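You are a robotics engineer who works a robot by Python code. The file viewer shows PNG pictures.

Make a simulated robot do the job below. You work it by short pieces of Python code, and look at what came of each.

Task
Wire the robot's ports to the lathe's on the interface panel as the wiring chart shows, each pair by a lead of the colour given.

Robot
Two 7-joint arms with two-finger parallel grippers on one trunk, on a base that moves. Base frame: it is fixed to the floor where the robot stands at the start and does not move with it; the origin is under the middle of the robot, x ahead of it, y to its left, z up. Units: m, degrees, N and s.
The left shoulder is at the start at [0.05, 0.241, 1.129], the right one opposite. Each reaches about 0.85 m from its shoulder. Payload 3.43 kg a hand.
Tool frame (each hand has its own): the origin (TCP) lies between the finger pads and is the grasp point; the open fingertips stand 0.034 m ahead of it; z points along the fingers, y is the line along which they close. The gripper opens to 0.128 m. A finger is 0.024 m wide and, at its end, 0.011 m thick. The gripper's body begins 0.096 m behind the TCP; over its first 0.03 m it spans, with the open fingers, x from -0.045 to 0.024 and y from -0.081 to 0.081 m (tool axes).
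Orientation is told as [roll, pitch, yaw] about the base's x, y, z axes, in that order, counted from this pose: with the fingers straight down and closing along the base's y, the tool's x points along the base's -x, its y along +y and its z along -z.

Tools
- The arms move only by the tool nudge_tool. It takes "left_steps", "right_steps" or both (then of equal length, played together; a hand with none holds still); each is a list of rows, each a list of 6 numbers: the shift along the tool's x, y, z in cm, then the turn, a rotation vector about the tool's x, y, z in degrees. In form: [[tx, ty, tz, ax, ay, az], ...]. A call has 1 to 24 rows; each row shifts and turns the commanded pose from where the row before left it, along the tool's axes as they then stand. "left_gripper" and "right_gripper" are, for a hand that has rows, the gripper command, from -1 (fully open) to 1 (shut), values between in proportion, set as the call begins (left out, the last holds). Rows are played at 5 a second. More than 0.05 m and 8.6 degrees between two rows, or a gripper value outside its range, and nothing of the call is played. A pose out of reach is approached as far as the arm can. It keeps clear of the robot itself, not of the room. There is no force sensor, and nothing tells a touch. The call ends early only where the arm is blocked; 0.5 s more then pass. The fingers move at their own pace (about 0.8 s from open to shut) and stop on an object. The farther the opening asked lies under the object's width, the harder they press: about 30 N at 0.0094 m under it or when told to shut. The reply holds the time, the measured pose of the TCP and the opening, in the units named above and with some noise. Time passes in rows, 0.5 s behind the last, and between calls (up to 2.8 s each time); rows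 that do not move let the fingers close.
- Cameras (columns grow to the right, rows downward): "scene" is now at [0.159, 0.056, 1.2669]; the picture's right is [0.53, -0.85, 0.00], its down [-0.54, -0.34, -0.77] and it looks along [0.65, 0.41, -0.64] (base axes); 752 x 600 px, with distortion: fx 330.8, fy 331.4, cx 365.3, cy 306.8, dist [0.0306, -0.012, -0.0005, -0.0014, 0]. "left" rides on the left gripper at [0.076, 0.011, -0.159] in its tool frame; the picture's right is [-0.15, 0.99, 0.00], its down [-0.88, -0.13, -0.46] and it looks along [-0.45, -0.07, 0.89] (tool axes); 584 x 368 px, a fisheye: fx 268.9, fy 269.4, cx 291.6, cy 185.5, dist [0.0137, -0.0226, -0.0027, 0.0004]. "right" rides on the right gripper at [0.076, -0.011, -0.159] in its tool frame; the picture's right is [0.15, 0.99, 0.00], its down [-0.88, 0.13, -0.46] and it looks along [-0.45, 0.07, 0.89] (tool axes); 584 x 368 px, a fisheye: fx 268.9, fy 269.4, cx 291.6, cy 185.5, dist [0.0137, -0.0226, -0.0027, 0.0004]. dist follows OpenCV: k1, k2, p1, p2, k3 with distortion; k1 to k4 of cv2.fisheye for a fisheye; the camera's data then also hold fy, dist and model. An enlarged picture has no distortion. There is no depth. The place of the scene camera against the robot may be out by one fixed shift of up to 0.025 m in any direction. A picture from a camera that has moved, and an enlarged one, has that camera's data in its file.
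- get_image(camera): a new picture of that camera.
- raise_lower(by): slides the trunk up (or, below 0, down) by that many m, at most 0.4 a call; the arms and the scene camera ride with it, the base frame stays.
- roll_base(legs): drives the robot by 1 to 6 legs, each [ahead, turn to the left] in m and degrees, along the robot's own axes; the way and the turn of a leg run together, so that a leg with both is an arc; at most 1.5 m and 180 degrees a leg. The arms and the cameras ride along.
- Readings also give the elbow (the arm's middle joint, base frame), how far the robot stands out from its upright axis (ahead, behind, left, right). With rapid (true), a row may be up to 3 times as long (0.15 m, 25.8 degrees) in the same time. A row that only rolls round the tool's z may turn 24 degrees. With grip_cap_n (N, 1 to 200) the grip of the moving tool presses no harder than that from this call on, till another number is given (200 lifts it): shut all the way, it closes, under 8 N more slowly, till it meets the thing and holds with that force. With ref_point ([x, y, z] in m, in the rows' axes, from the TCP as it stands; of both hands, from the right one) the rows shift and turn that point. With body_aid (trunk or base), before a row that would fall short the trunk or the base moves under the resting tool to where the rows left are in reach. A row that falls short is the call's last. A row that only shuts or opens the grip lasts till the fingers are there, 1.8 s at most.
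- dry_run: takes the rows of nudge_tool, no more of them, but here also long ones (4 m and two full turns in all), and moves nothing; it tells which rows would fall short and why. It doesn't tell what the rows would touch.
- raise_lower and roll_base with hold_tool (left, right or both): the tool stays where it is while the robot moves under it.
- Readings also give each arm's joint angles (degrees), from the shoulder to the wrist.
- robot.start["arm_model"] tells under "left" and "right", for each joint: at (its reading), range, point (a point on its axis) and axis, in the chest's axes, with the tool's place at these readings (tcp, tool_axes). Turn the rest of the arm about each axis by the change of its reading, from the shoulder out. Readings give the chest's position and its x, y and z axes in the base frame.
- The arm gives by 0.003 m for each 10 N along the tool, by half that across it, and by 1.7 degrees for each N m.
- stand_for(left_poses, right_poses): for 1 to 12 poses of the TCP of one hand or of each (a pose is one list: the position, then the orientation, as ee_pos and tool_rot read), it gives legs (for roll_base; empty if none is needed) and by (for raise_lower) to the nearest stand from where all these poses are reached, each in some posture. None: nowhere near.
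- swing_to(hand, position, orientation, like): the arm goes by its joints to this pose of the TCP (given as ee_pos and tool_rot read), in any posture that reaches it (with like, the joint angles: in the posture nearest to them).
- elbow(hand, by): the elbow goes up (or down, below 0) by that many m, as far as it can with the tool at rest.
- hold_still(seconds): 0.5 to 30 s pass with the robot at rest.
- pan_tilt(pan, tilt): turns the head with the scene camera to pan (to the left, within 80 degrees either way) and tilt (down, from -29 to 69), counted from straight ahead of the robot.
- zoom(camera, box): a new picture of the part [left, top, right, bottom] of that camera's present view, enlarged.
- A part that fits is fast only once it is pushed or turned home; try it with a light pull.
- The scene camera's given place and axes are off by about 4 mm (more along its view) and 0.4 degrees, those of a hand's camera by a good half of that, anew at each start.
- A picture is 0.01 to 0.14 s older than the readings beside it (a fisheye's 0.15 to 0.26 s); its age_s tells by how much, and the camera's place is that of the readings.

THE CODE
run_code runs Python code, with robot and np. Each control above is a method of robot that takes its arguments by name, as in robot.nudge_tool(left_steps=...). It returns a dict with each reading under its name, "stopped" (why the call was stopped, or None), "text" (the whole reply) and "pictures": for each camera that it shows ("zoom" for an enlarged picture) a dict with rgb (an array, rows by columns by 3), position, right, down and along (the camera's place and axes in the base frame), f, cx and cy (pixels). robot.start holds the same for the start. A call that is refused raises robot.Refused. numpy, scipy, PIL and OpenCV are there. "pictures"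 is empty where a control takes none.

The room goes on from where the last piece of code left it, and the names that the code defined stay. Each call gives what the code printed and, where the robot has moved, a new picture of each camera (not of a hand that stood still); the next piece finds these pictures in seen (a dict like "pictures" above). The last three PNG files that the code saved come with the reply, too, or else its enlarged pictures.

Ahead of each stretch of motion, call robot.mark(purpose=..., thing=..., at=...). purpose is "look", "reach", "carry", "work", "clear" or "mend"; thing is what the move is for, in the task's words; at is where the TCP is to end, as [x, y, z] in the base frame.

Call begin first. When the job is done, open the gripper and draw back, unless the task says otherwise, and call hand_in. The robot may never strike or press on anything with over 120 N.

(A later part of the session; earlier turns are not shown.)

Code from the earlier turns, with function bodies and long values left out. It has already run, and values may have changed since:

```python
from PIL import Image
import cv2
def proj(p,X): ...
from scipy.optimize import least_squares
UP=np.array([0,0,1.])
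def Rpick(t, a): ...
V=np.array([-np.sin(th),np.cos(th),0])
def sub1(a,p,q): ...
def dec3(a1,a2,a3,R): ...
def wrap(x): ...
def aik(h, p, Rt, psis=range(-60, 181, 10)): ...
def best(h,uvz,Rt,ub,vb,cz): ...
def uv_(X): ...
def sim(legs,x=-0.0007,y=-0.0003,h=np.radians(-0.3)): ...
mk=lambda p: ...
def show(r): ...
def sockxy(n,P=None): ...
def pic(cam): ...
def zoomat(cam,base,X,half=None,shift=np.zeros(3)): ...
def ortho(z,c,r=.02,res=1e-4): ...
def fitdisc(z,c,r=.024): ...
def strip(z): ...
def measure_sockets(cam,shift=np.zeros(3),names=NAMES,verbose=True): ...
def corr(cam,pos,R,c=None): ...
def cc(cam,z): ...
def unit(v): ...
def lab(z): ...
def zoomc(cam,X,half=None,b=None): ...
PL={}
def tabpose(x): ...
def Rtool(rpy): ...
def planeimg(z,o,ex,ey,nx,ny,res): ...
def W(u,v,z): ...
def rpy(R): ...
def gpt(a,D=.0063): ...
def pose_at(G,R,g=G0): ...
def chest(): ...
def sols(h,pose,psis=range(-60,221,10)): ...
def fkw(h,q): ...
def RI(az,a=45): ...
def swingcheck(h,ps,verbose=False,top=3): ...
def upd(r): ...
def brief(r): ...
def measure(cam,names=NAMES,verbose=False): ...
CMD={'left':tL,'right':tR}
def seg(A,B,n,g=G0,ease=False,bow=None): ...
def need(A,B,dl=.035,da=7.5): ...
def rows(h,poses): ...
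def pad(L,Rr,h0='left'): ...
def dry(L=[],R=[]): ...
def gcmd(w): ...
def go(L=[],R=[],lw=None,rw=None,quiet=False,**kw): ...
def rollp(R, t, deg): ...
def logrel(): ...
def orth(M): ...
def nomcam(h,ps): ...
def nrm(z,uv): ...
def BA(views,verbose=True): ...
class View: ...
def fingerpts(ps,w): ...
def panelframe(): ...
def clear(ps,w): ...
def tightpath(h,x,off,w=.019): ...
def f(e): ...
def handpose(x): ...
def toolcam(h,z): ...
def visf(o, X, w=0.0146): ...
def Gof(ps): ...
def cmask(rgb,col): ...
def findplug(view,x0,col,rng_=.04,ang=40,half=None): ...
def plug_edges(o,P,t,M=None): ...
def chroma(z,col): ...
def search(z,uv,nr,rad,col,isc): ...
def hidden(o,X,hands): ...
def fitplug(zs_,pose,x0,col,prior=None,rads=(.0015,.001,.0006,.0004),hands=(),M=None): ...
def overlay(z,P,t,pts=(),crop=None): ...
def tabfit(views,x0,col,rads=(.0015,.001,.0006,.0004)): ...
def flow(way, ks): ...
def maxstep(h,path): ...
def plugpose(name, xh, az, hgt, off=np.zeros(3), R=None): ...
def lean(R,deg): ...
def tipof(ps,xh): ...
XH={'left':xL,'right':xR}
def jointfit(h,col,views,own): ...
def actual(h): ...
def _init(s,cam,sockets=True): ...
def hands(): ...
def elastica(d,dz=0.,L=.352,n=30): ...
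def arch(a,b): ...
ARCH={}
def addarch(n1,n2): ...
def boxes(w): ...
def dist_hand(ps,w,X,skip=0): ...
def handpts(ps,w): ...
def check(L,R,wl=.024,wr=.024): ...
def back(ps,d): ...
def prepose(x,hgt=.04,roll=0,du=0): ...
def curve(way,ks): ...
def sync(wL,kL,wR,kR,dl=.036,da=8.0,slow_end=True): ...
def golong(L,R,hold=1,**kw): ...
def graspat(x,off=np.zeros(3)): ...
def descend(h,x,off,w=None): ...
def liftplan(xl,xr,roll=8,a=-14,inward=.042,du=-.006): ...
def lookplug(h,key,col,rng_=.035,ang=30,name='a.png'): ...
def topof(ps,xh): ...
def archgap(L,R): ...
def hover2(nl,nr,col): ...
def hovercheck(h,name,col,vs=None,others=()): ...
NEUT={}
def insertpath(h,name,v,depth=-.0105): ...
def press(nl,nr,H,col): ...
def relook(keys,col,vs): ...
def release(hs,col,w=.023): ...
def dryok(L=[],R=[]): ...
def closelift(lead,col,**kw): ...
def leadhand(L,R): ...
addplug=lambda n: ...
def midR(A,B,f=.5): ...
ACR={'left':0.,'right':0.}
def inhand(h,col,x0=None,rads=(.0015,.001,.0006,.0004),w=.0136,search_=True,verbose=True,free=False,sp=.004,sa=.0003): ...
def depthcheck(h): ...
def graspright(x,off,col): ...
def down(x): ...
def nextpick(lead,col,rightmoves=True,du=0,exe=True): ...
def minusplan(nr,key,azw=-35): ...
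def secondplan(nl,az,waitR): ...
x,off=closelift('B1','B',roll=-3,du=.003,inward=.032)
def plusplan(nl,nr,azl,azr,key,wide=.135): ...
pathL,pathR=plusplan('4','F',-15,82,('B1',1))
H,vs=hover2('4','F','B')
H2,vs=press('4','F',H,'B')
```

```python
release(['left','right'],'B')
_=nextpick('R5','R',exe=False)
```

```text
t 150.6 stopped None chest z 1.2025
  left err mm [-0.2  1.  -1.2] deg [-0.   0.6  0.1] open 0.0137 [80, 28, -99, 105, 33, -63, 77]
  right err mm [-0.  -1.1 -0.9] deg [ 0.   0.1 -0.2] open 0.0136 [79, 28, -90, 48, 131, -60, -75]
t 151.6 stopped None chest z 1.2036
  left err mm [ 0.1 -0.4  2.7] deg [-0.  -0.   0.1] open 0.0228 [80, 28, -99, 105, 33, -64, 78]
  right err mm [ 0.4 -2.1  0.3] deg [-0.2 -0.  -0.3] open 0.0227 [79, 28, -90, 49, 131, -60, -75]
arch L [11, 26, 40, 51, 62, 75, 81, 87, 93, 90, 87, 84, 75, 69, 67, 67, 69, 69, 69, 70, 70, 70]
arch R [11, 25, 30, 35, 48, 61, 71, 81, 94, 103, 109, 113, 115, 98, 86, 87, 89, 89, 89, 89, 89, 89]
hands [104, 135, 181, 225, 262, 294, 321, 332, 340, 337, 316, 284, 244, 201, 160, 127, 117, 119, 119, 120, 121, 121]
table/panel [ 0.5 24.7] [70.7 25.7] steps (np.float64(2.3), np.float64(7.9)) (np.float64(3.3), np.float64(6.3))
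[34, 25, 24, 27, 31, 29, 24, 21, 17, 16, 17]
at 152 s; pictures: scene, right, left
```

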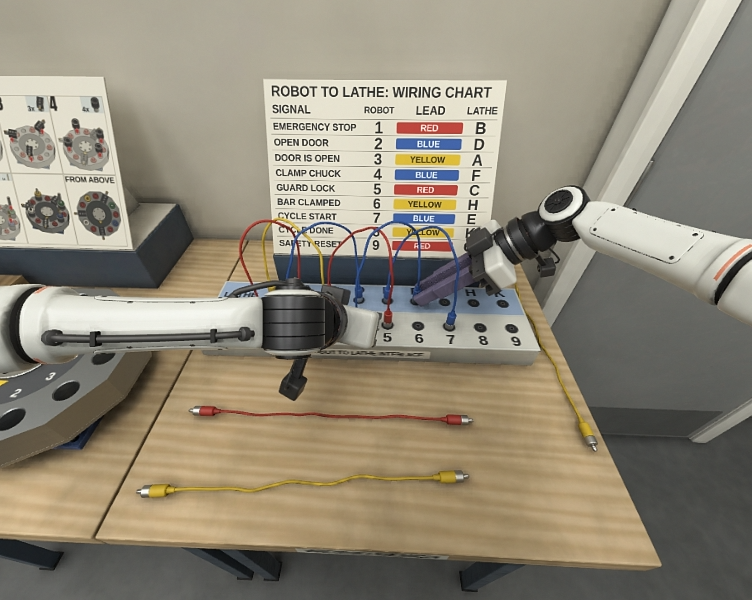

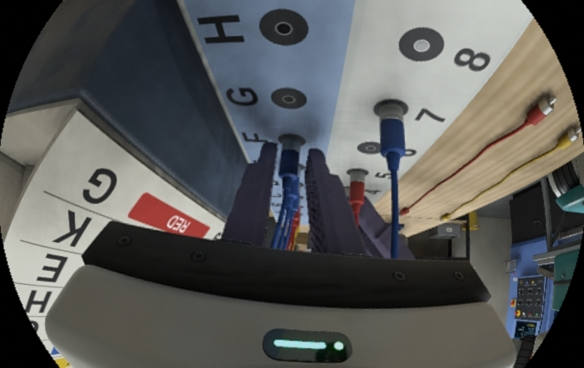

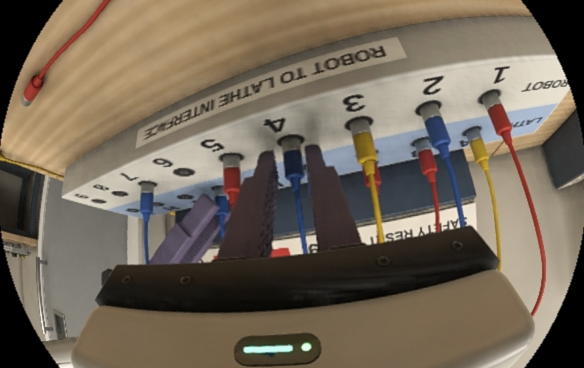

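```python
_=nextpick('R5','R')
pL,pR=liftplan(PL['R5',0],PL['R5',1],roll=2,du=0,inward=.032);print(dryok(pL,pR))
```

```text
arch L [11, 26, 40, 51, 62, 75, 81, 87, 93, 90, 87, 84, 75, 69, 67, 67, 69, 69, 69, 70, 70, 70]
arch R [11, 25, 30, 35, 48, 61, 71, 81, 94, 103, 109, 113, 115, 98, 86, 87, 89, 89, 89, 89, 89, 89]
hands [104, 135, 181, 225, 262, 294, 321, 332, 340, 337, 316, 284, 244, 201, 160, 127, 117, 119, 119, 120, 121, 121]
table/panel [ 0.5 24.7] [70.7 25.7] steps (np.float64(2.3), np.float64(7.9)) (np.float64(3.3), np.float64(6.3))
[34, 25, 24, 27, 31, 29, 24, 21, 17, 16, 17]
t 156.2 stopped None chest z 1.1998
  left err mm [ 1.6 -0.1  2. ] deg [-0.1 -0.1 -0.1] open 0.0228 [92, 18, -122, 95, 78, -102, -14]
  right err mm [ 0.2 -1.  -0.4] deg [ 0.1 -0.1 -0.1] open 0.0227 [107, 38, -109, 110, 98, -82, -18]
left across by sockets () -1.5, by reading -1.5
left in hand: along 0.5 across -0.9 y -0.5 mm; pitch 45.1 yaw -0.4; e 0.41 n 78
True
at 156 s; pictures: scene, right, left, a.png
```

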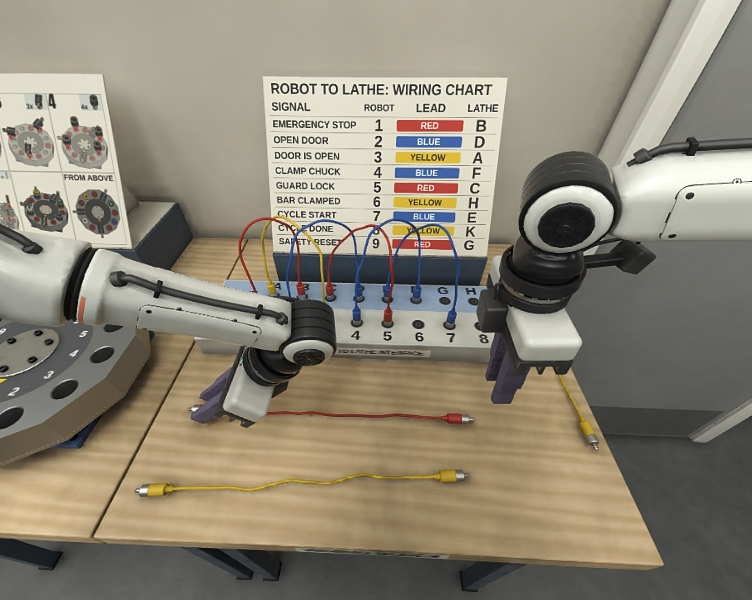

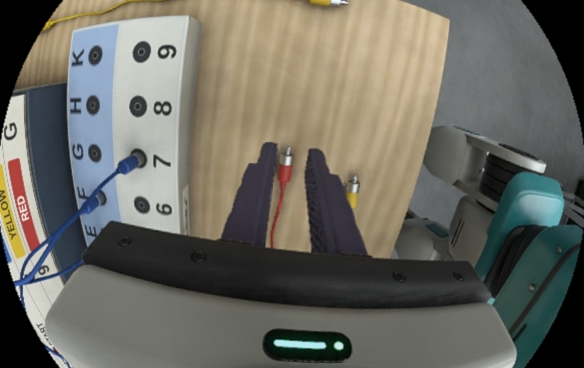

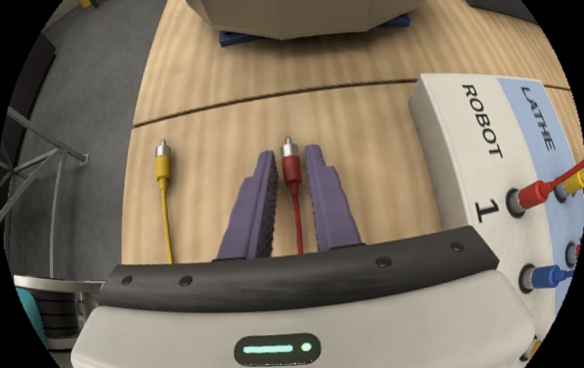

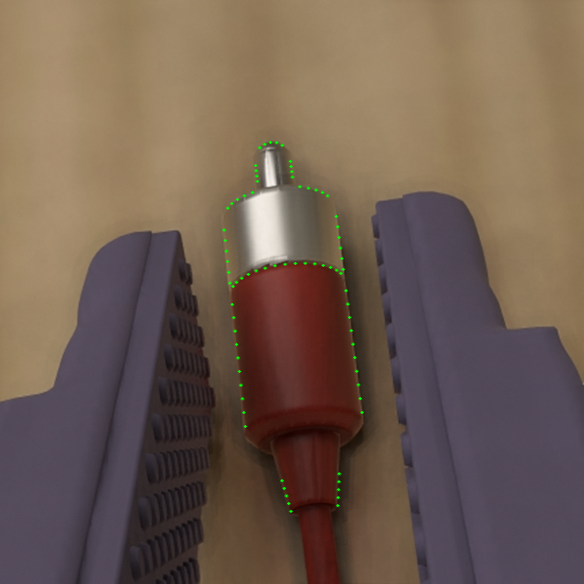

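```python
x,off=closelift('R5','R',roll=2,du=0,inward=.032)
```

```text
t 157.0 stopped None chest z 1.1998
  left err mm [ 1.6 -0.1  1.9] deg [-0.1 -0.2 -0.2] open 0.0136 [92, 18, -122, 95, 78, -102, -14]
left in hand: along 1.1 across -1.0 y -0.1 mm; pitch 45.0 yaw -0.2; e 0.62 n 47
arch L [68, 66, 67, 68, 69, 71, 73, 77, 80, 80]
arch R [89, 88, 84, 82, 81, 78, 73, 71, 71, 70]
hands [131, 145, 137, 122, 119, 131, 138, 135, 127, 105]
table/panel [14.3 48.3] [41.  64.6] steps (np.float64(1.5), np.float64(7.8)) (np.float64(1.3), np.float64(7.0))
t 159.5 stopped None chest z 1.2012
  left err mm [ 0.6 -1.1  1.2] deg [ 0.1 -0.1  0.1] open 0.0136 [96, 61, -107, 110, 98, -67, -47]
  right err mm [ 0.9 -0.8 -0.2] deg [-0.1  0.2 -0.2] open 0.0227 [97, -5, -123, 79, 98, -104, -8]
('R5', 1) [0.618 0.068 0.847] yaw -89.0 moved [-0.691 -3.837  0.006] e 0.82 n 79 689GHK off [ 0.255 -0.806 -0.482]
at 160 s; pictures: scene, right, left, b.png, a.png
```

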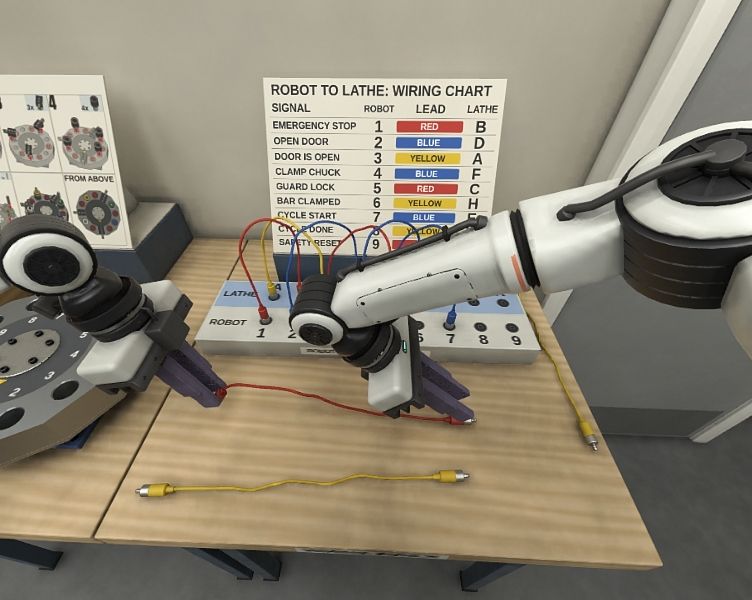

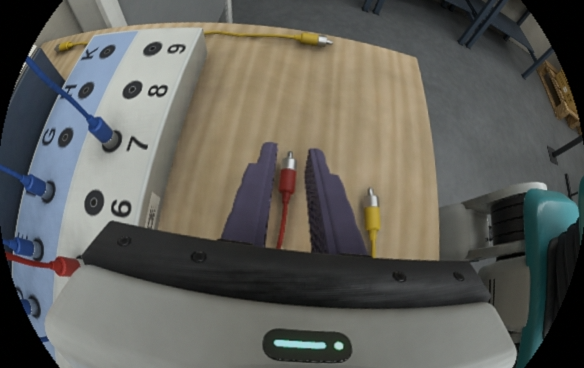

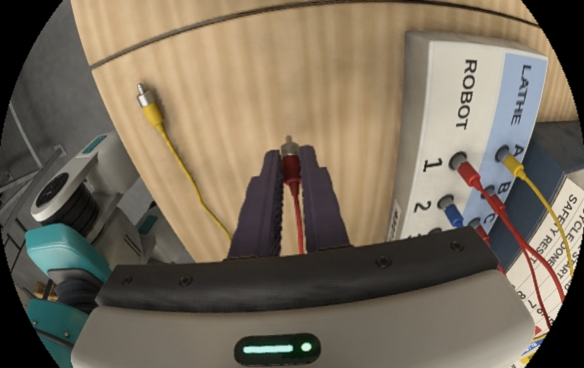

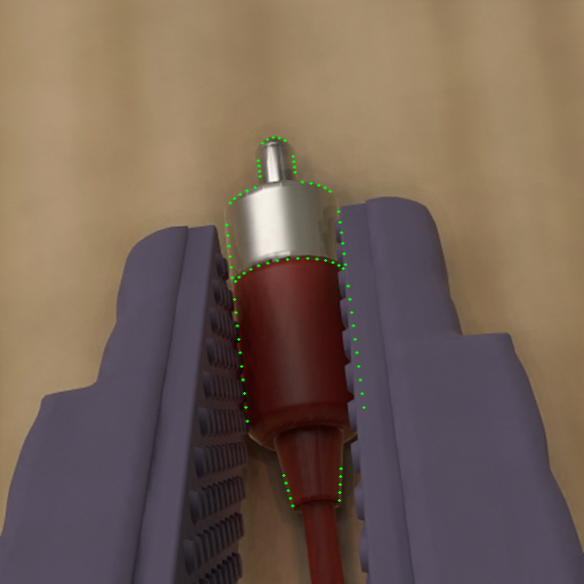

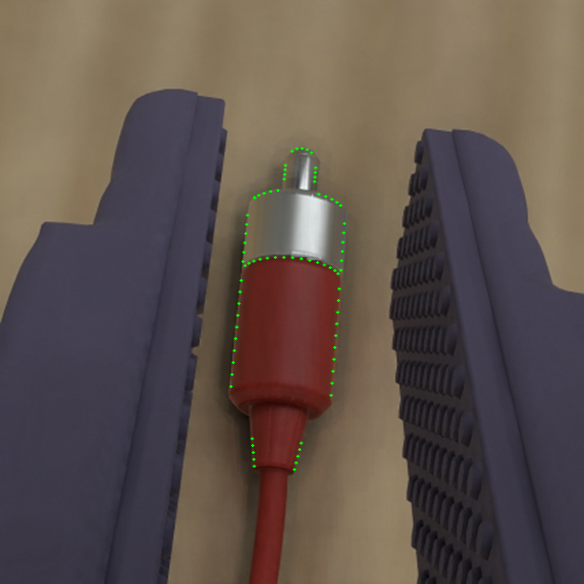

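```python
graspright(x,off,'R')
hovR=plugpose('G',XH['right'],77,.017);vR=sockxy('G')@V
A=CMD['right'];P,t=tabpose(PL['R5',1])
wR=[A,pose_at(Gof(A)-.004*t+.022*UP,Rpick(t,38)),pose_at(W(.665,.02,.945),Rpick(-V,-15)),pose_at(W(.79,-.025,.955),RI(79)),pose_at(W(.842,vR-.028,.945),RI(77)),hovR]
A=CMD['left'];waitL=pose_at(W(.66,.05,.93),RI(-42))
wL=[A,pose_at(Gof(A)+.006*UP-.004*V,A[1]),pose_at(W(.63,.275,.93),RI(-72,52)),pose_at(W(.645,.13,.93),RI(-52)),waitL]
pathL,pathR=sync(wL,[0,2,9,15,21],wR,[0,2,9,15,19,22]);check(pathL,pathR,.0146,.0146);archgap(pathL,pathR);leadhand(pathL,pathR);print(dryok(pathL,pathR))
for az in(-35,-40,-45):
    h9=plugpose('9',XH['left'],az,.017);e9=plugpose('9',XH['left'],az,-.011)
    X=np.vstack(list(ARCH.values()))
    away=pose_at(W(.70,-.17,.965),Rpick(-V,-10))
    print(az,int(dist_hand(e9,.0146,X)*1e3),max([int(x[0]) for x in sols('left',e9) if x[2][5]<0],default=None),dryok(pathL[::2]+[waitL,waitL]+seg(waitL,h9,4)+[e9],pathR[::2]+[hovR,away]))
```

```text
t 160.8 stopped None chest z 1.2012
  right err mm [ 0.9 -1.1  0.3] deg [-0.   0.1 -0.2] open 0.0227 [92, -6, -125, 77, 95, -101, -8]
t 161.6 stopped None chest z 1.2012
  right err mm [ 0.8 -1.1  0.4] deg [-0.   0.1 -0.2] open 0.0134 [92, -6, -125, 77, 95, -101, -8]
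right across by sockets (689GHK) -0.5, by reading -0.9
right in hand: along 0.0 across -0.6 y -0.1 mm; pitch 45.0 yaw -0.2; e 0.59 n 37
arch L [80, 79, 78, 77, 77, 79, 83, 91, 99, 104, 110, 117, 121, 115, 110, 107, 105, 104]
arch R [74, 73, 76, 72, 68, 67, 79, 97, 105, 95, 91, 96, 98, 78, 59, 51, 47, 40]
hands [116, 144, 183, 224, 247, 265, 266, 248, 228, 212, 201, 194, 188, 168, 158, 153, 127, 109]
table/panel [51.4 53.6] [17.8 23. ] steps (np.float64(3.5), np.float64(5.2)) (np.float64(3.4), np.float64(7.9))
lead to arches ['d0.33', 'd0.32', 'd0.31', 155, 147, 138, 134, 121, 119, 106, 90, 91, 89, 79, 66, 46, 40, 29]
lead to hand bodies ['-', '-', '-', '-', '-', 48, 54, 59, 64, 70, 75, 80, 80, 72, 64, 55, 47, 45]
True
-35 18 9 True
-40 8 11 True
-45 1 13 True
at 162 s; pictures: scene, right, a.png
```

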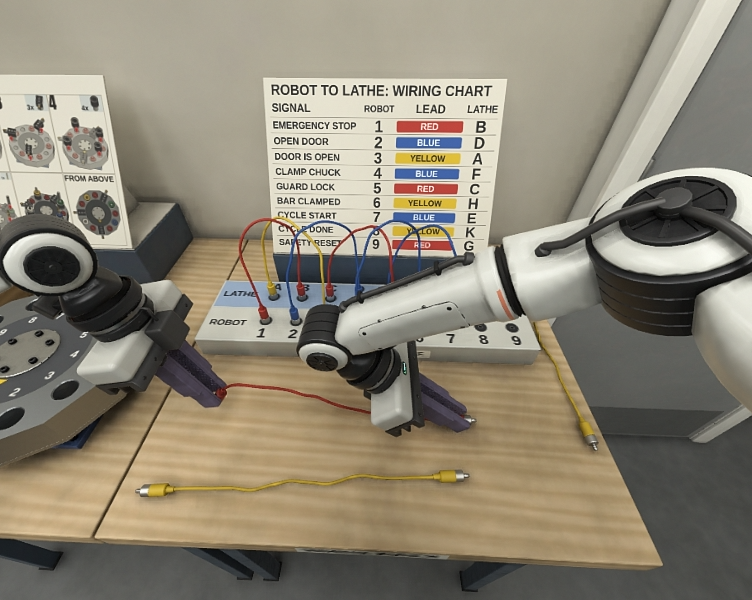

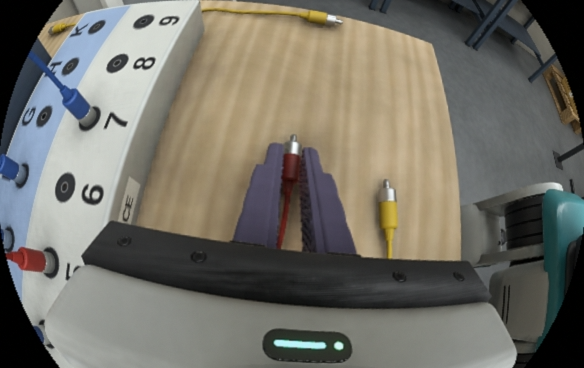

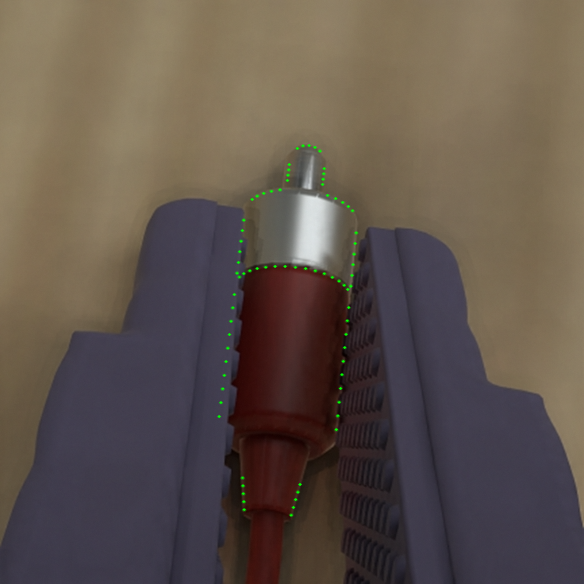

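```python
robot.mark(purpose='carry',thing='red lead to port G',at=pathR[-1][0].tolist())
r=golong(pathL,pathR)
H,vs=hover2(None,'G','R')
```

```text
t 165.6 stopped None chest z 1.2048
  left err mm [ 0.1 -0.2  2.6] deg [-0.2  0.1 -0.2] open 0.0136 [75, 8, -93, 106, 35, -65, 64]
  right err mm [-0.4 -1.1  0.4] deg [-0.1 -0.  -0.2] open 0.0134 [83, 36, -96, 55, 135, -58, -73]
right in hand: along 0.3 across -0.6 y -0.1 mm; pitch 45.1 yaw -0.1; e 0.55 n 45
  G sockets 89GH tool-cmd [-0.7 -0.1  0.9] tip-socket [-0.8 -0.1  8. ] shoulder h 17.6 tilt [-0.2  0.2]
at 166 s; pictures: scene, right, left, b.png
```

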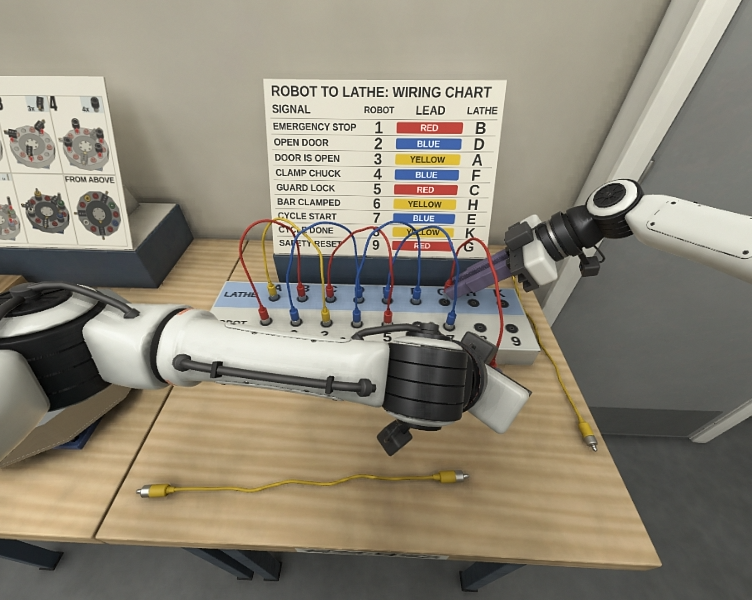

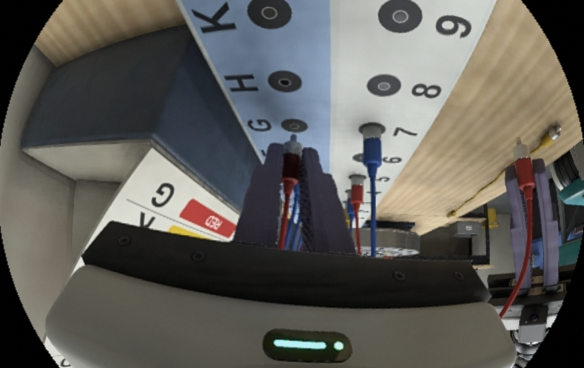

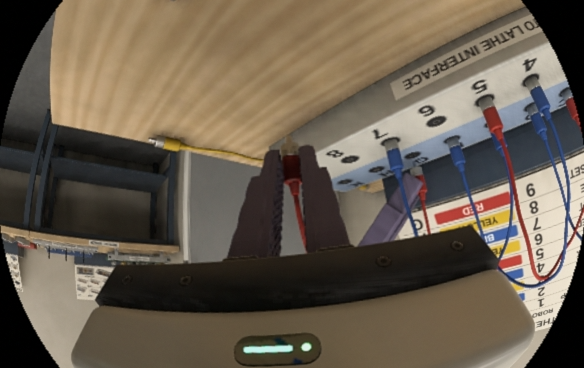

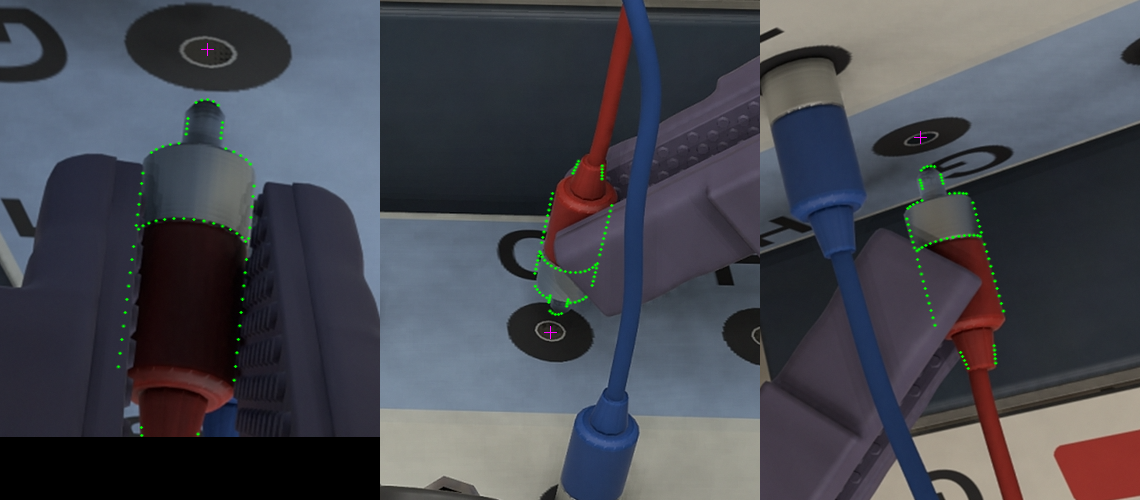

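```python
H2,vs=press(None,'G',H,'R');addplug('G')
B=(NEUT['right'][0]+.0012*UP,NEUT['right'][1])
hovL=plugpose('9',XH['left'],-35,.017);vL=sockxy('9')@V
wL=[CMD['left'],pose_at(W(.72,vL+.03,.945),RI(-38)),pose_at(W(.772,vL+.002,.94),RI(-35)),hovL]
waitR=pose_at(W(.62,-.17,.95),Rpick(-V,-5))
wR=[B,back(B,.05),pose_at(W(.80,-.09,.965),RI(80,50)),pose_at(W(.72,-.17,.965),Rpick(-V,-22)),waitR]
pathL,pathR=sync(wL,[4,11,16,19],wR,[0,3,8,13,18])
sv=dict(CMD);CMD.update(right=B);check(pathL,pathR,.0146,.023);CMD.update(sv)
```

```text
t 167.9 stopped None chest z 1.2043
  right err mm [-1.6 -1.5 11. ] deg [ 1.1  0.2 -0.1] open 0.0134 [80, 35, -94, 52, 136, -58, -76]
right in hand: along -0.1 across -0.6 y -0.0 mm; pitch 45.1 yaw -0.0; e 0.43 n 30
  G sockets 89HK tool-cmd [-0.4 -0.6 10.8] tip-socket [ 0.  -0.5 -9.3] shoulder h 0.3 tilt [0.  1.1]
arch L [104, 104, 103, 97, 93, 88, 84, 80, 70, 49, 34, 29, 26, 22]
arch R [11, 28, 57, 84, 115, 147, 181, 213, 238, 252, 262, 269, 268, 268]
hands [114, 131, 133, 126, 125, 128, 124, 126, 134, 133, 123, 110, 100, 96]
table/panel [69.  24.1] [69.4 24.5] steps (np.float64(2.6), np.float64(1.4)) (np.float64(3.4), np.float64(7.4))
at 168 s; pictures: scene, right, b.png
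```

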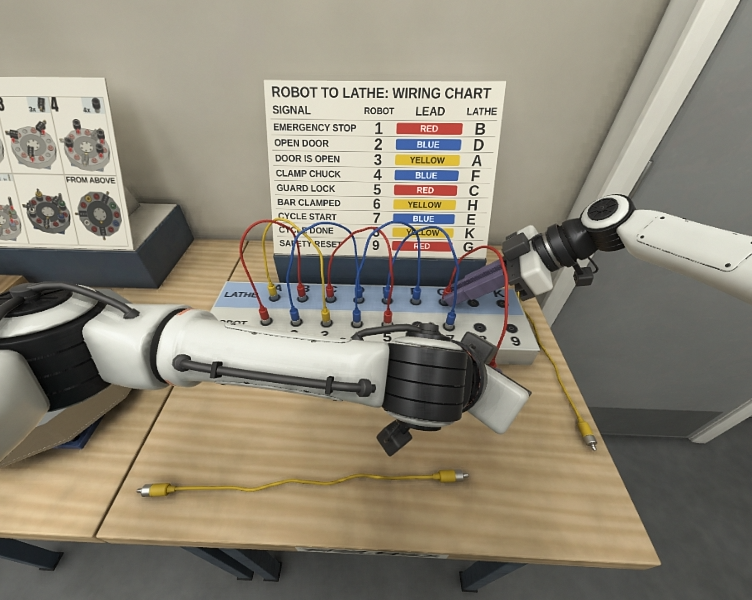

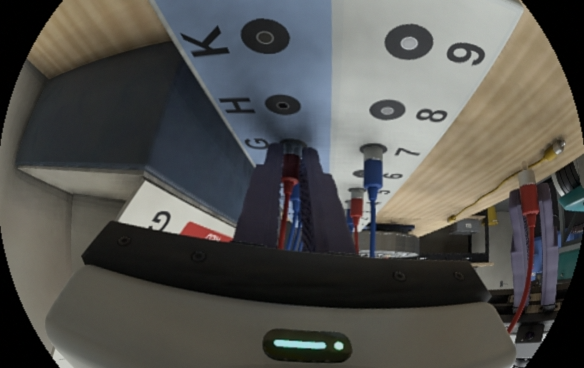

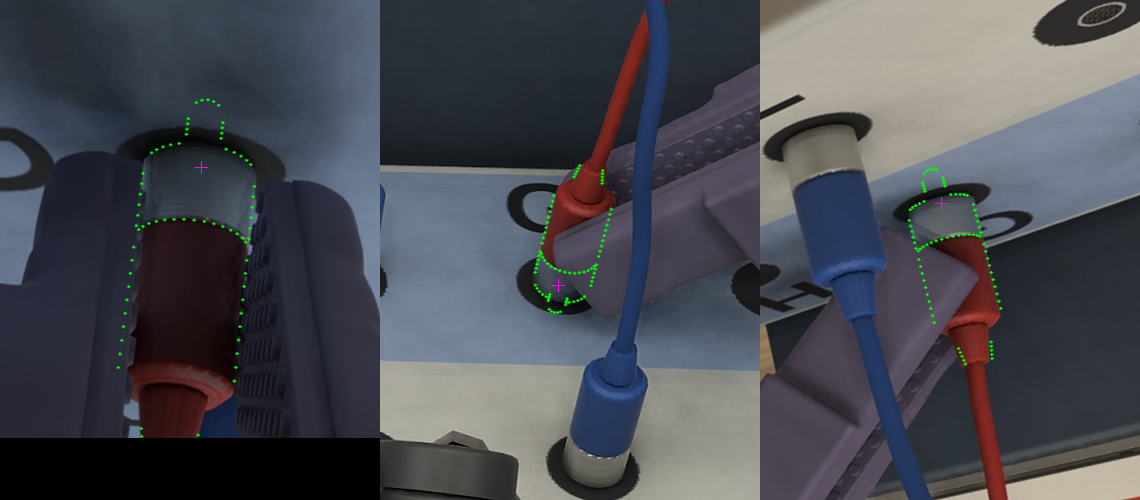

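```python
release(['right'],'R')
if dryok(pathL,pathR):
    robot.mark(purpose='carry',thing='red lead to port 9',at=pathL[-1][0].tolist())
    r=golong(pathL,pathR)
    H,vs=hover2('9',None,'R')
```

```text
t 168.6 stopped None chest z 1.2021
  right err mm [-0.3 -0.9 -0.1] deg [0.2 0.4 0. ] open 0.0134 [80, 35, -94, 53, 135, -58, -75]
t 169.4 stopped None chest z 1.2024
  right err mm [ 0.4 -3.  -0.8] deg [ 0.2  0.4 -0.1] open 0.0225 [80, 35, -94, 52, 135, -58, -75]
t 172.7 stopped None chest z 1.2011
  left err mm [0.9 1.  2.9] deg [-0.2 -0.1 -0.3] open 0.0136 [77, -13, -91, 65, 43, -55, 53]
  right err mm [-0.8 -2.4  0.7] deg [ 0.  -0.2 -0.1] open 0.0225 [105, 78, -105, 105, 97, -86, -62]
left in hand: along 1.1 across -0.6 y 0.1 mm; pitch 44.7 yaw -0.1; e 0.84 n 48
  9 sockets 689HK tool-cmd [0.4 0.4 2.3] tip-socket [0.2 0.7 9.7] shoulder h 19.3 tilt [-0.2  0.2]
at 173 s; pictures: scene, right, left, a.png
```

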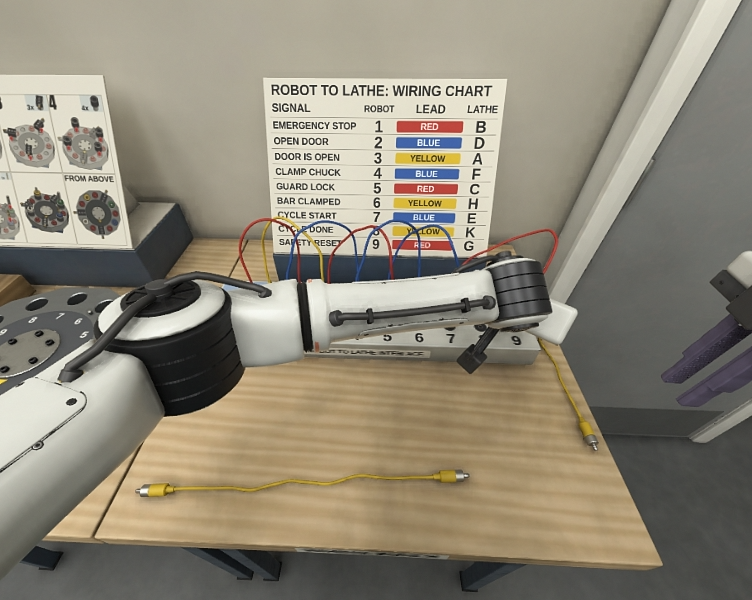

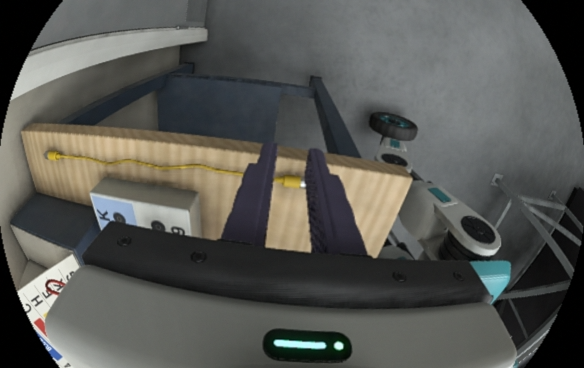

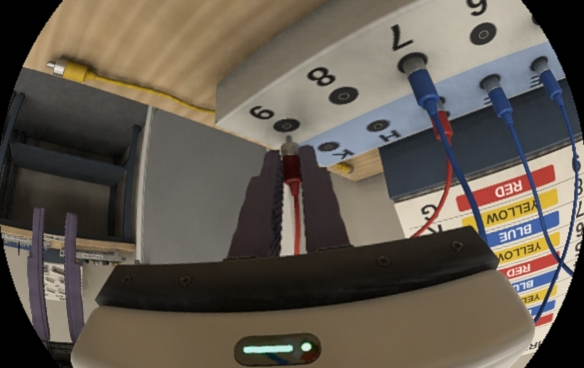

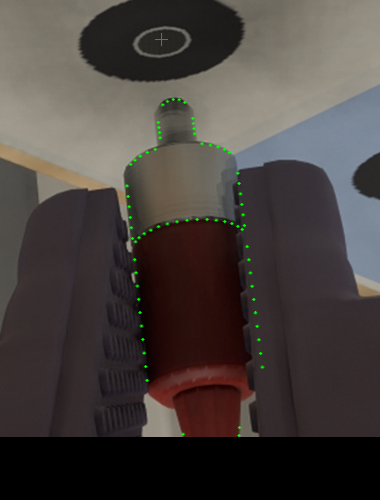

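```python
H2,vs=press('9',None,H,'R');ARCH.pop('G');addarch('9','G')
relook([('Y2',0),('Y2',1),('Ys',1)],'Y',vs)
z=vs.zoom(W(.82,.03,.98),80);im=z['rgb'].copy()
for q in proj(z,ARCH['9G']): cv2.circle(im,tuple(np.round(q).astype(int)),2,(0,255,0),-1)
Image.fromarray(im).save('c.png')
```

```text
t 174.8 stopped None chest z 1.2017
  left err mm [ 0.1  0.  12. ] deg [-0.3 -1.   0.1] open 0.0136 [74, -13, -92, 64, 39, -53, 55]
left in hand: along 1.0 across -0.8 y 0.1 mm; pitch 44.9 yaw -0.0; e 0.34 n 34
  9 sockets 68HK tool-cmd [ 0.7 -0.  12.6] tip-socket [ 0.5 -0.2 -9.3] shoulder h 0.3 tilt [ 1.1 -0.3]
('Y2', 0) [0.505 0.523 0.847] moved [ 0.26  -0.422 -0.   ] 0.44 79
('Y2', 1) [0.537 0.094 0.847] moved [ 0.235 -0.151  0.   ] 0.48 80
('Ys', 1) [ 0.588 -0.103  0.847] moved [-0.129  0.045 -0.   ] 0.27 75
at 175 s; pictures: scene, left, a.png, c.png
```

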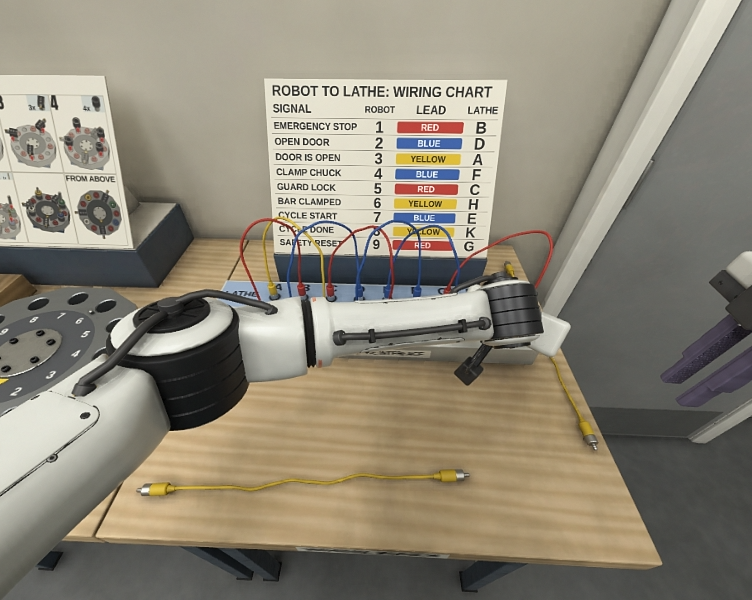

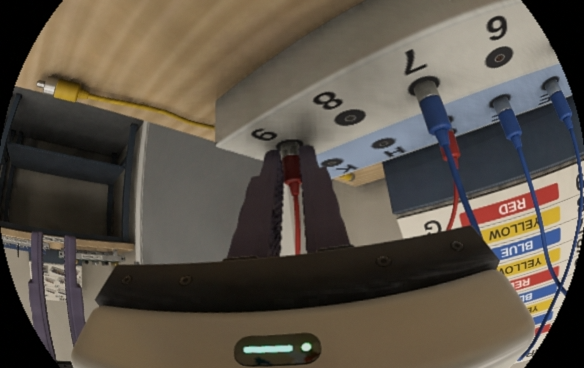

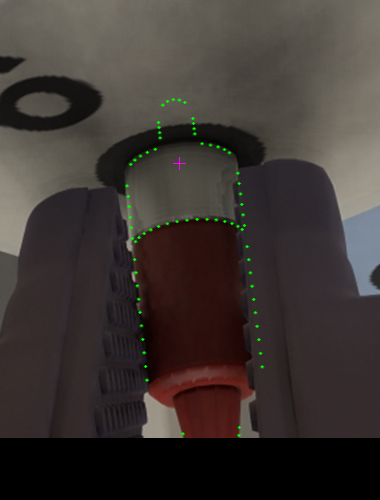

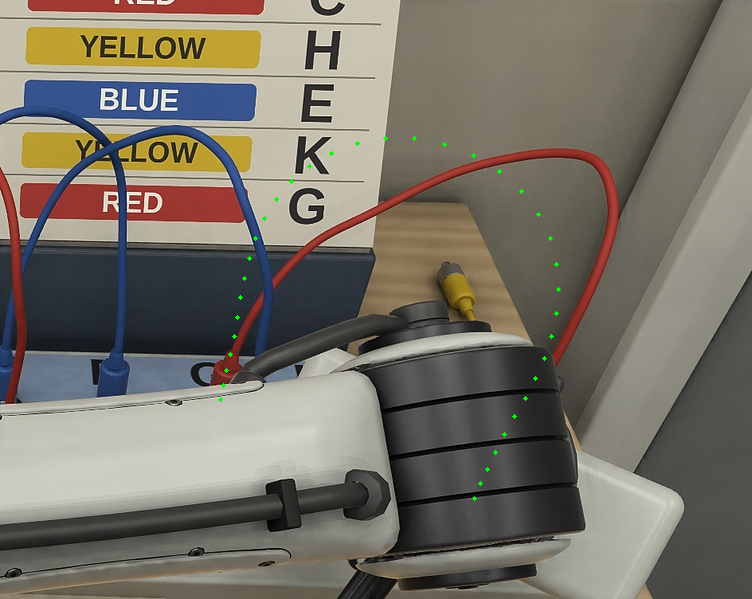

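```python
release(['left'],'R')
A=CMD['left'];xg=PL['Y2',0].copy();pre=prepose(xg,.022);b=back(A,.045)
wL=[A,b,pose_at(W(.66,.10,.945),midR(A[1],pre[1],.2)),pose_at(W(.57,.31,.935),midR(A[1],pre[1],.6)),pre]
waitR=pose_at(W(.56,.03,.94),Rpick(-V,5))
pathL,pathR=sync(wL,[0,3,7,14,21],[CMD['right'],waitR],[7,19]);pathL+=down(xg);check(pathL,pathR)
print([max([int(x[0]) for x in sols('left',p) if x[2][5]<0],default=None) for p in pathL[::2]],dryok(pathL,pathR),len(pathL))
```

```text
t 175.5 stopped None chest z 1.2018
  left err mm [-0.1  0.6  0.8] deg [ 0.1 -0.  -0.1] open 0.0136 [74, -13, -92, 63, 40, -54, 54]
t 176.6 stopped None chest z 1.2021
  left err mm [ 1.4 -0.9  2.7] deg [0.1 0.1 0. ] open 0.0228 [74, -14, -91, 63, 40, -54, 54]
arch L [11, 30, 60, 62, 76, 100, 126, 132, 139, 144, 150, 151, 152, 154, 158, 161, 166, 169, 171, 172, 172, 172, 172]
arch R [171, 171, 171, 171, 171, 171, 158, 146, 136, 128, 123, 123, 126, 132, 138, 144, 146, 146, 146, 146, 146, 146, 146]
hands [100, 110, 129, 150, 174, 200, 208, 215, 223, 230, 223, 208, 191, 175, 162, 152, 153, 163, 171, 172, 172, 173, 173]
table/panel [ 0.5 24.8] [95.6 91.9] steps (np.float64(3.5), np.float64(7.2)) (np.float64(2.2), np.float64(1.0))
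[11, 19, 25, 31, 33, 30, 27, 24, 19, 16, 15, 15] True 23
at 177 s; pictures: scene, left
```

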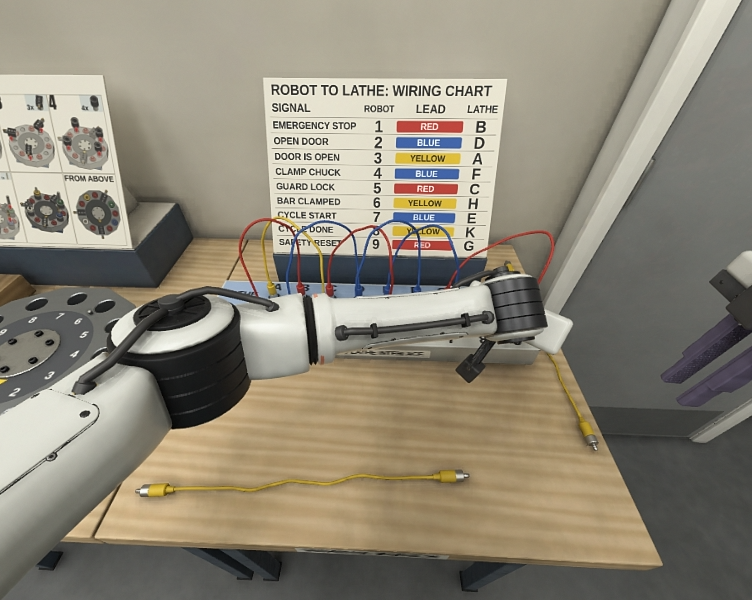

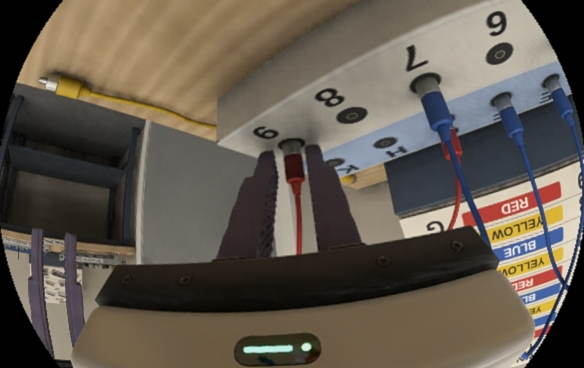

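```python
robot.mark(purpose='reach',thing='yellow lead, left plug',at=pathL[-1][0].tolist())
r=golong(pathL,pathR)
ACR['left']=0;depthcheck('left')
xx,z=inhand('left','Y',w=.023,free=True);Image.fromarray(overlay(z,*handpose(xx))).save('a.png')
vs=View('scene');vr=View('right')
zs_=vs.zoom(W(.82,.0,.97),80);zr_=vr.zoom(W(.82,.0,.97),110)
Image.fromarray(zs_['rgb']).save('b.png');Image.fromarray(zr_['rgb']).save('c.png')
```

```text
t 181.6 stopped None chest z 1.2032
  left err mm [0.9 1.  0.5] deg [-0.1 -0.2 -0.3] open 0.0228 [92, 24, -126, 118, 81, -103, 8]
  right err mm [-1.5 -2.2 -1.3] deg [ 0.1  0.1 -0.1] open 0.0225 [104, 48, -106, 125, 94, -85, -12]
left across by sockets () 0.5, by reading 0.0
left in hand: along -0.6 across -0.1 y -0.2 mm; pitch 45.1 yaw 0.0; e 0.41 n 79
at 182 s; pictures: scene, right, left, a.png, b.png, c.png
```

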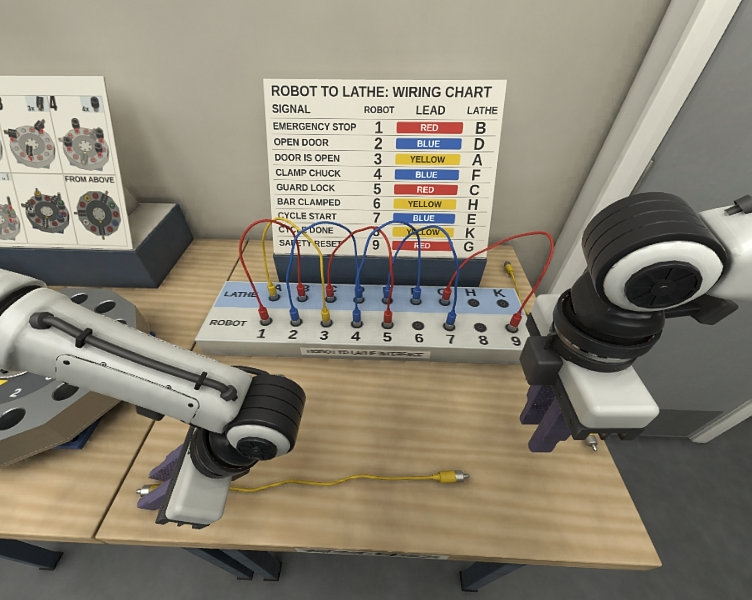

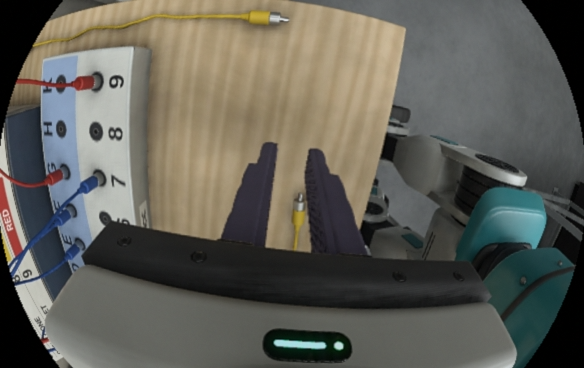

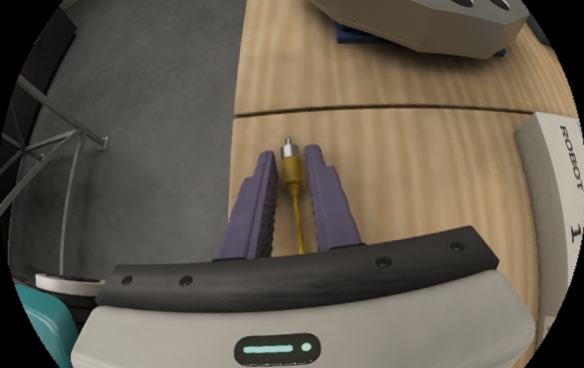

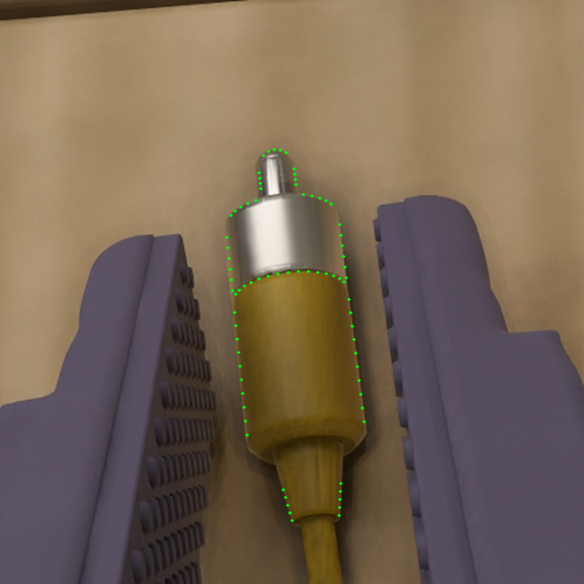

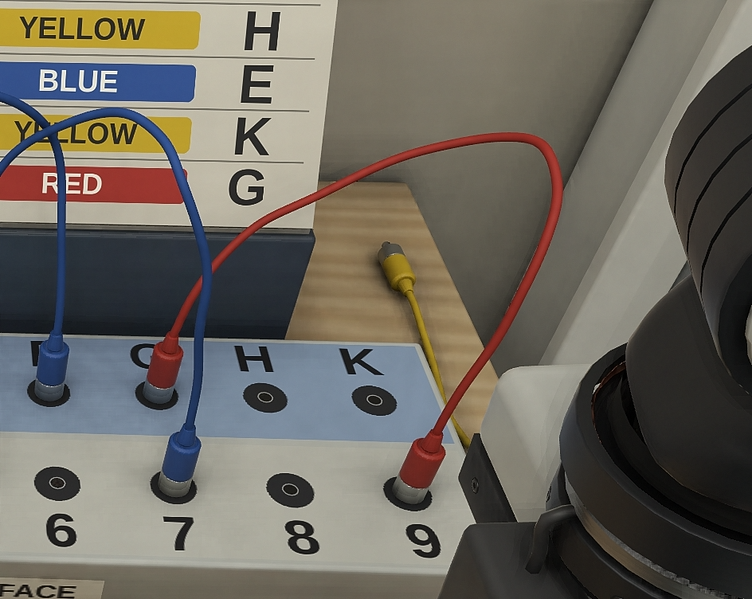

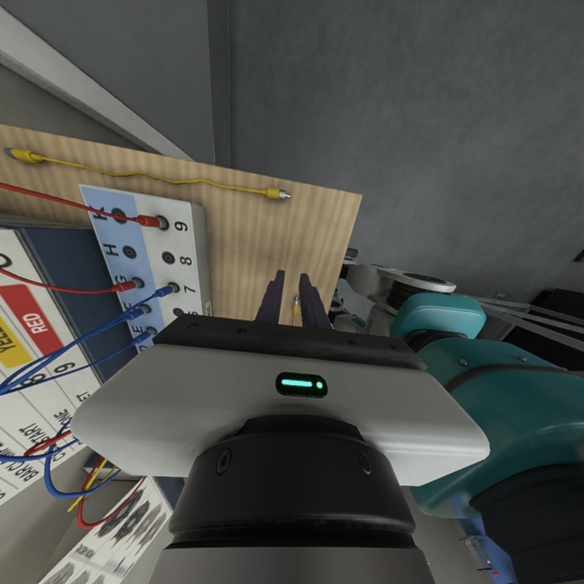

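```python
def fitarch(n1,n2,traces,X0=None,N=24,L=.352):
    a,b=sockxy(n1)+.041*UP,sockxy(n2)+.041*UP
    if X0 is None:
        E=arch(a,b);X0=np.array([np.interp(np.linspace(0,30,N+1),np.arange(31),E[:,k]) for k in range(3)]).T
    def dens(X,m=6): return np.array([np.interp(np.linspace(0,len(X)-1,(len(X)-1)*m+1),np.arange(len(X)),X[:,k]) for k in range(3)]).T
    def f(x):
        X=np.vstack([a,x.reshape(-1,3),b]);d=np.diff(X,axis=0);h=L/N
        r=[(np.linalg.norm(d,axis=1)-h)/2e-4,np.diff(np.vstack([UP*h,d,-UP*h]),axis=0).ravel()/h*4]
        for z,T in traces:
            uv=proj(z,X);A,B=uv[:-1],uv[1:];T=np.array(T,float)
            s=np.clip(((T[:,None]-A)*(B-A)).sum(2)/((B-A)**2).sum(1),0,1)
            D=np.linalg.norm(T[:,None]-(A+s[...,None]*(B-A)),axis=2).min(1);r.append(D/z['f']*np.linalg.norm(a-z['position'])/1e-3)
        return np.concatenate(r)
    s=least_squares(f,X0[1:-1].ravel(),x_scale=1e-3,max_nfev=150);return np.vstack([a,s.x.reshape(-1,3),b])
T1=[(175,335),(200,285),(240,238),(290,208),(350,180),(420,152),(490,137),(530,138),(552,160),(556,200),(540,255),(510,320),(470,385),(437,432)]
T2=[(0,186),(50,198),(100,210),(130,217),(0,269),(30,283),(60,291),(100,290)]
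X=fitarch('9','G',[(zs_,T1),(zr_,T2)]);print(np.array([uv_(p) for p in X[::2]]))
def setarch(n1,n2,X): ARCH[n1+n2]=np.vstack([sockxy(n1)+np.outer([.01,.02,.03],UP),X,sockxy(n2)+np.outer([.03,.02,.01],UP)])
setarch('9','G',X)
ims=[]
for z in(zs_,zr_):
    im=z['rgb'].copy()
    for q in proj(z,X): cv2.circle(im,tuple(np.round(q).astype(int)),2,(0,255,0),-1)
    ims.append(im[:584])
Image.fromarray(np.hstack(ims)).save('c.png')
x,off=closelift('Y2','Y',roll=-2,du=.004,inward=.034)
```

```text
[[ 0.778 -0.028  0.926]
 [ 0.779 -0.034  0.954]
 [ 0.78  -0.037  0.983]
 [ 0.785 -0.041  1.011]
 [ 0.801 -0.048  1.036]
 [ 0.826 -0.048  1.048]
 [ 0.849 -0.035  1.038]
 [ 0.861 -0.013  1.022]
 [ 0.864  0.011  1.006]
 [ 0.861  0.036  0.991]
 [ 0.853  0.061  0.977]
 [ 0.846  0.075  0.953]
 [ 0.843  0.084  0.926]]
t 182.4 stopped None chest z 1.2032
  left err mm [0.9 1.  0.5] deg [-0.1 -0.2 -0.3] open 0.0139 [92, 24, -126, 118, 81, -103, 8]
left in hand: along -0.3 across -0.0 y -0.1 mm; pitch 45.0 yaw -0.2; e 0.27 n 45
arch L [169, 167, 166, 165, 166, 169, 172, 177, 180, 180]
arch R [147, 146, 145, 149, 152, 154, 155, 157, 159, 162]
hands [183, 196, 177, 153, 144, 149, 150, 142, 129, 102]
table/panel [ 14.3 112.4] [ 41.  102.9] steps (np.float64(1.5), np.float64(7.8)) (np.float64(2.1), np.float64(7.0))
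t 185.1 stopped None chest z 1.2035
  left err mm [0.8 0.6 3.1] deg [0.2 0.1 0.1] open 0.0139 [102, 77, -114, 129, 95, -69, -39]
  right err mm [ 1.5 -0.1 -1.1] deg [ 0.1  0.2 -0.2] open 0.0225 [97, -8, -119, 94, 101, -104, 6]
('Y2', 1) [0.536 0.089 0.847] yaw -86.0 moved [-0.901 -4.492  0.003] e 0.65 n 76 68HK off [ 0.498 -0.006 -1.097]
at 185 s; pictures: scene, right, left, c.png, b.png, a.png
```

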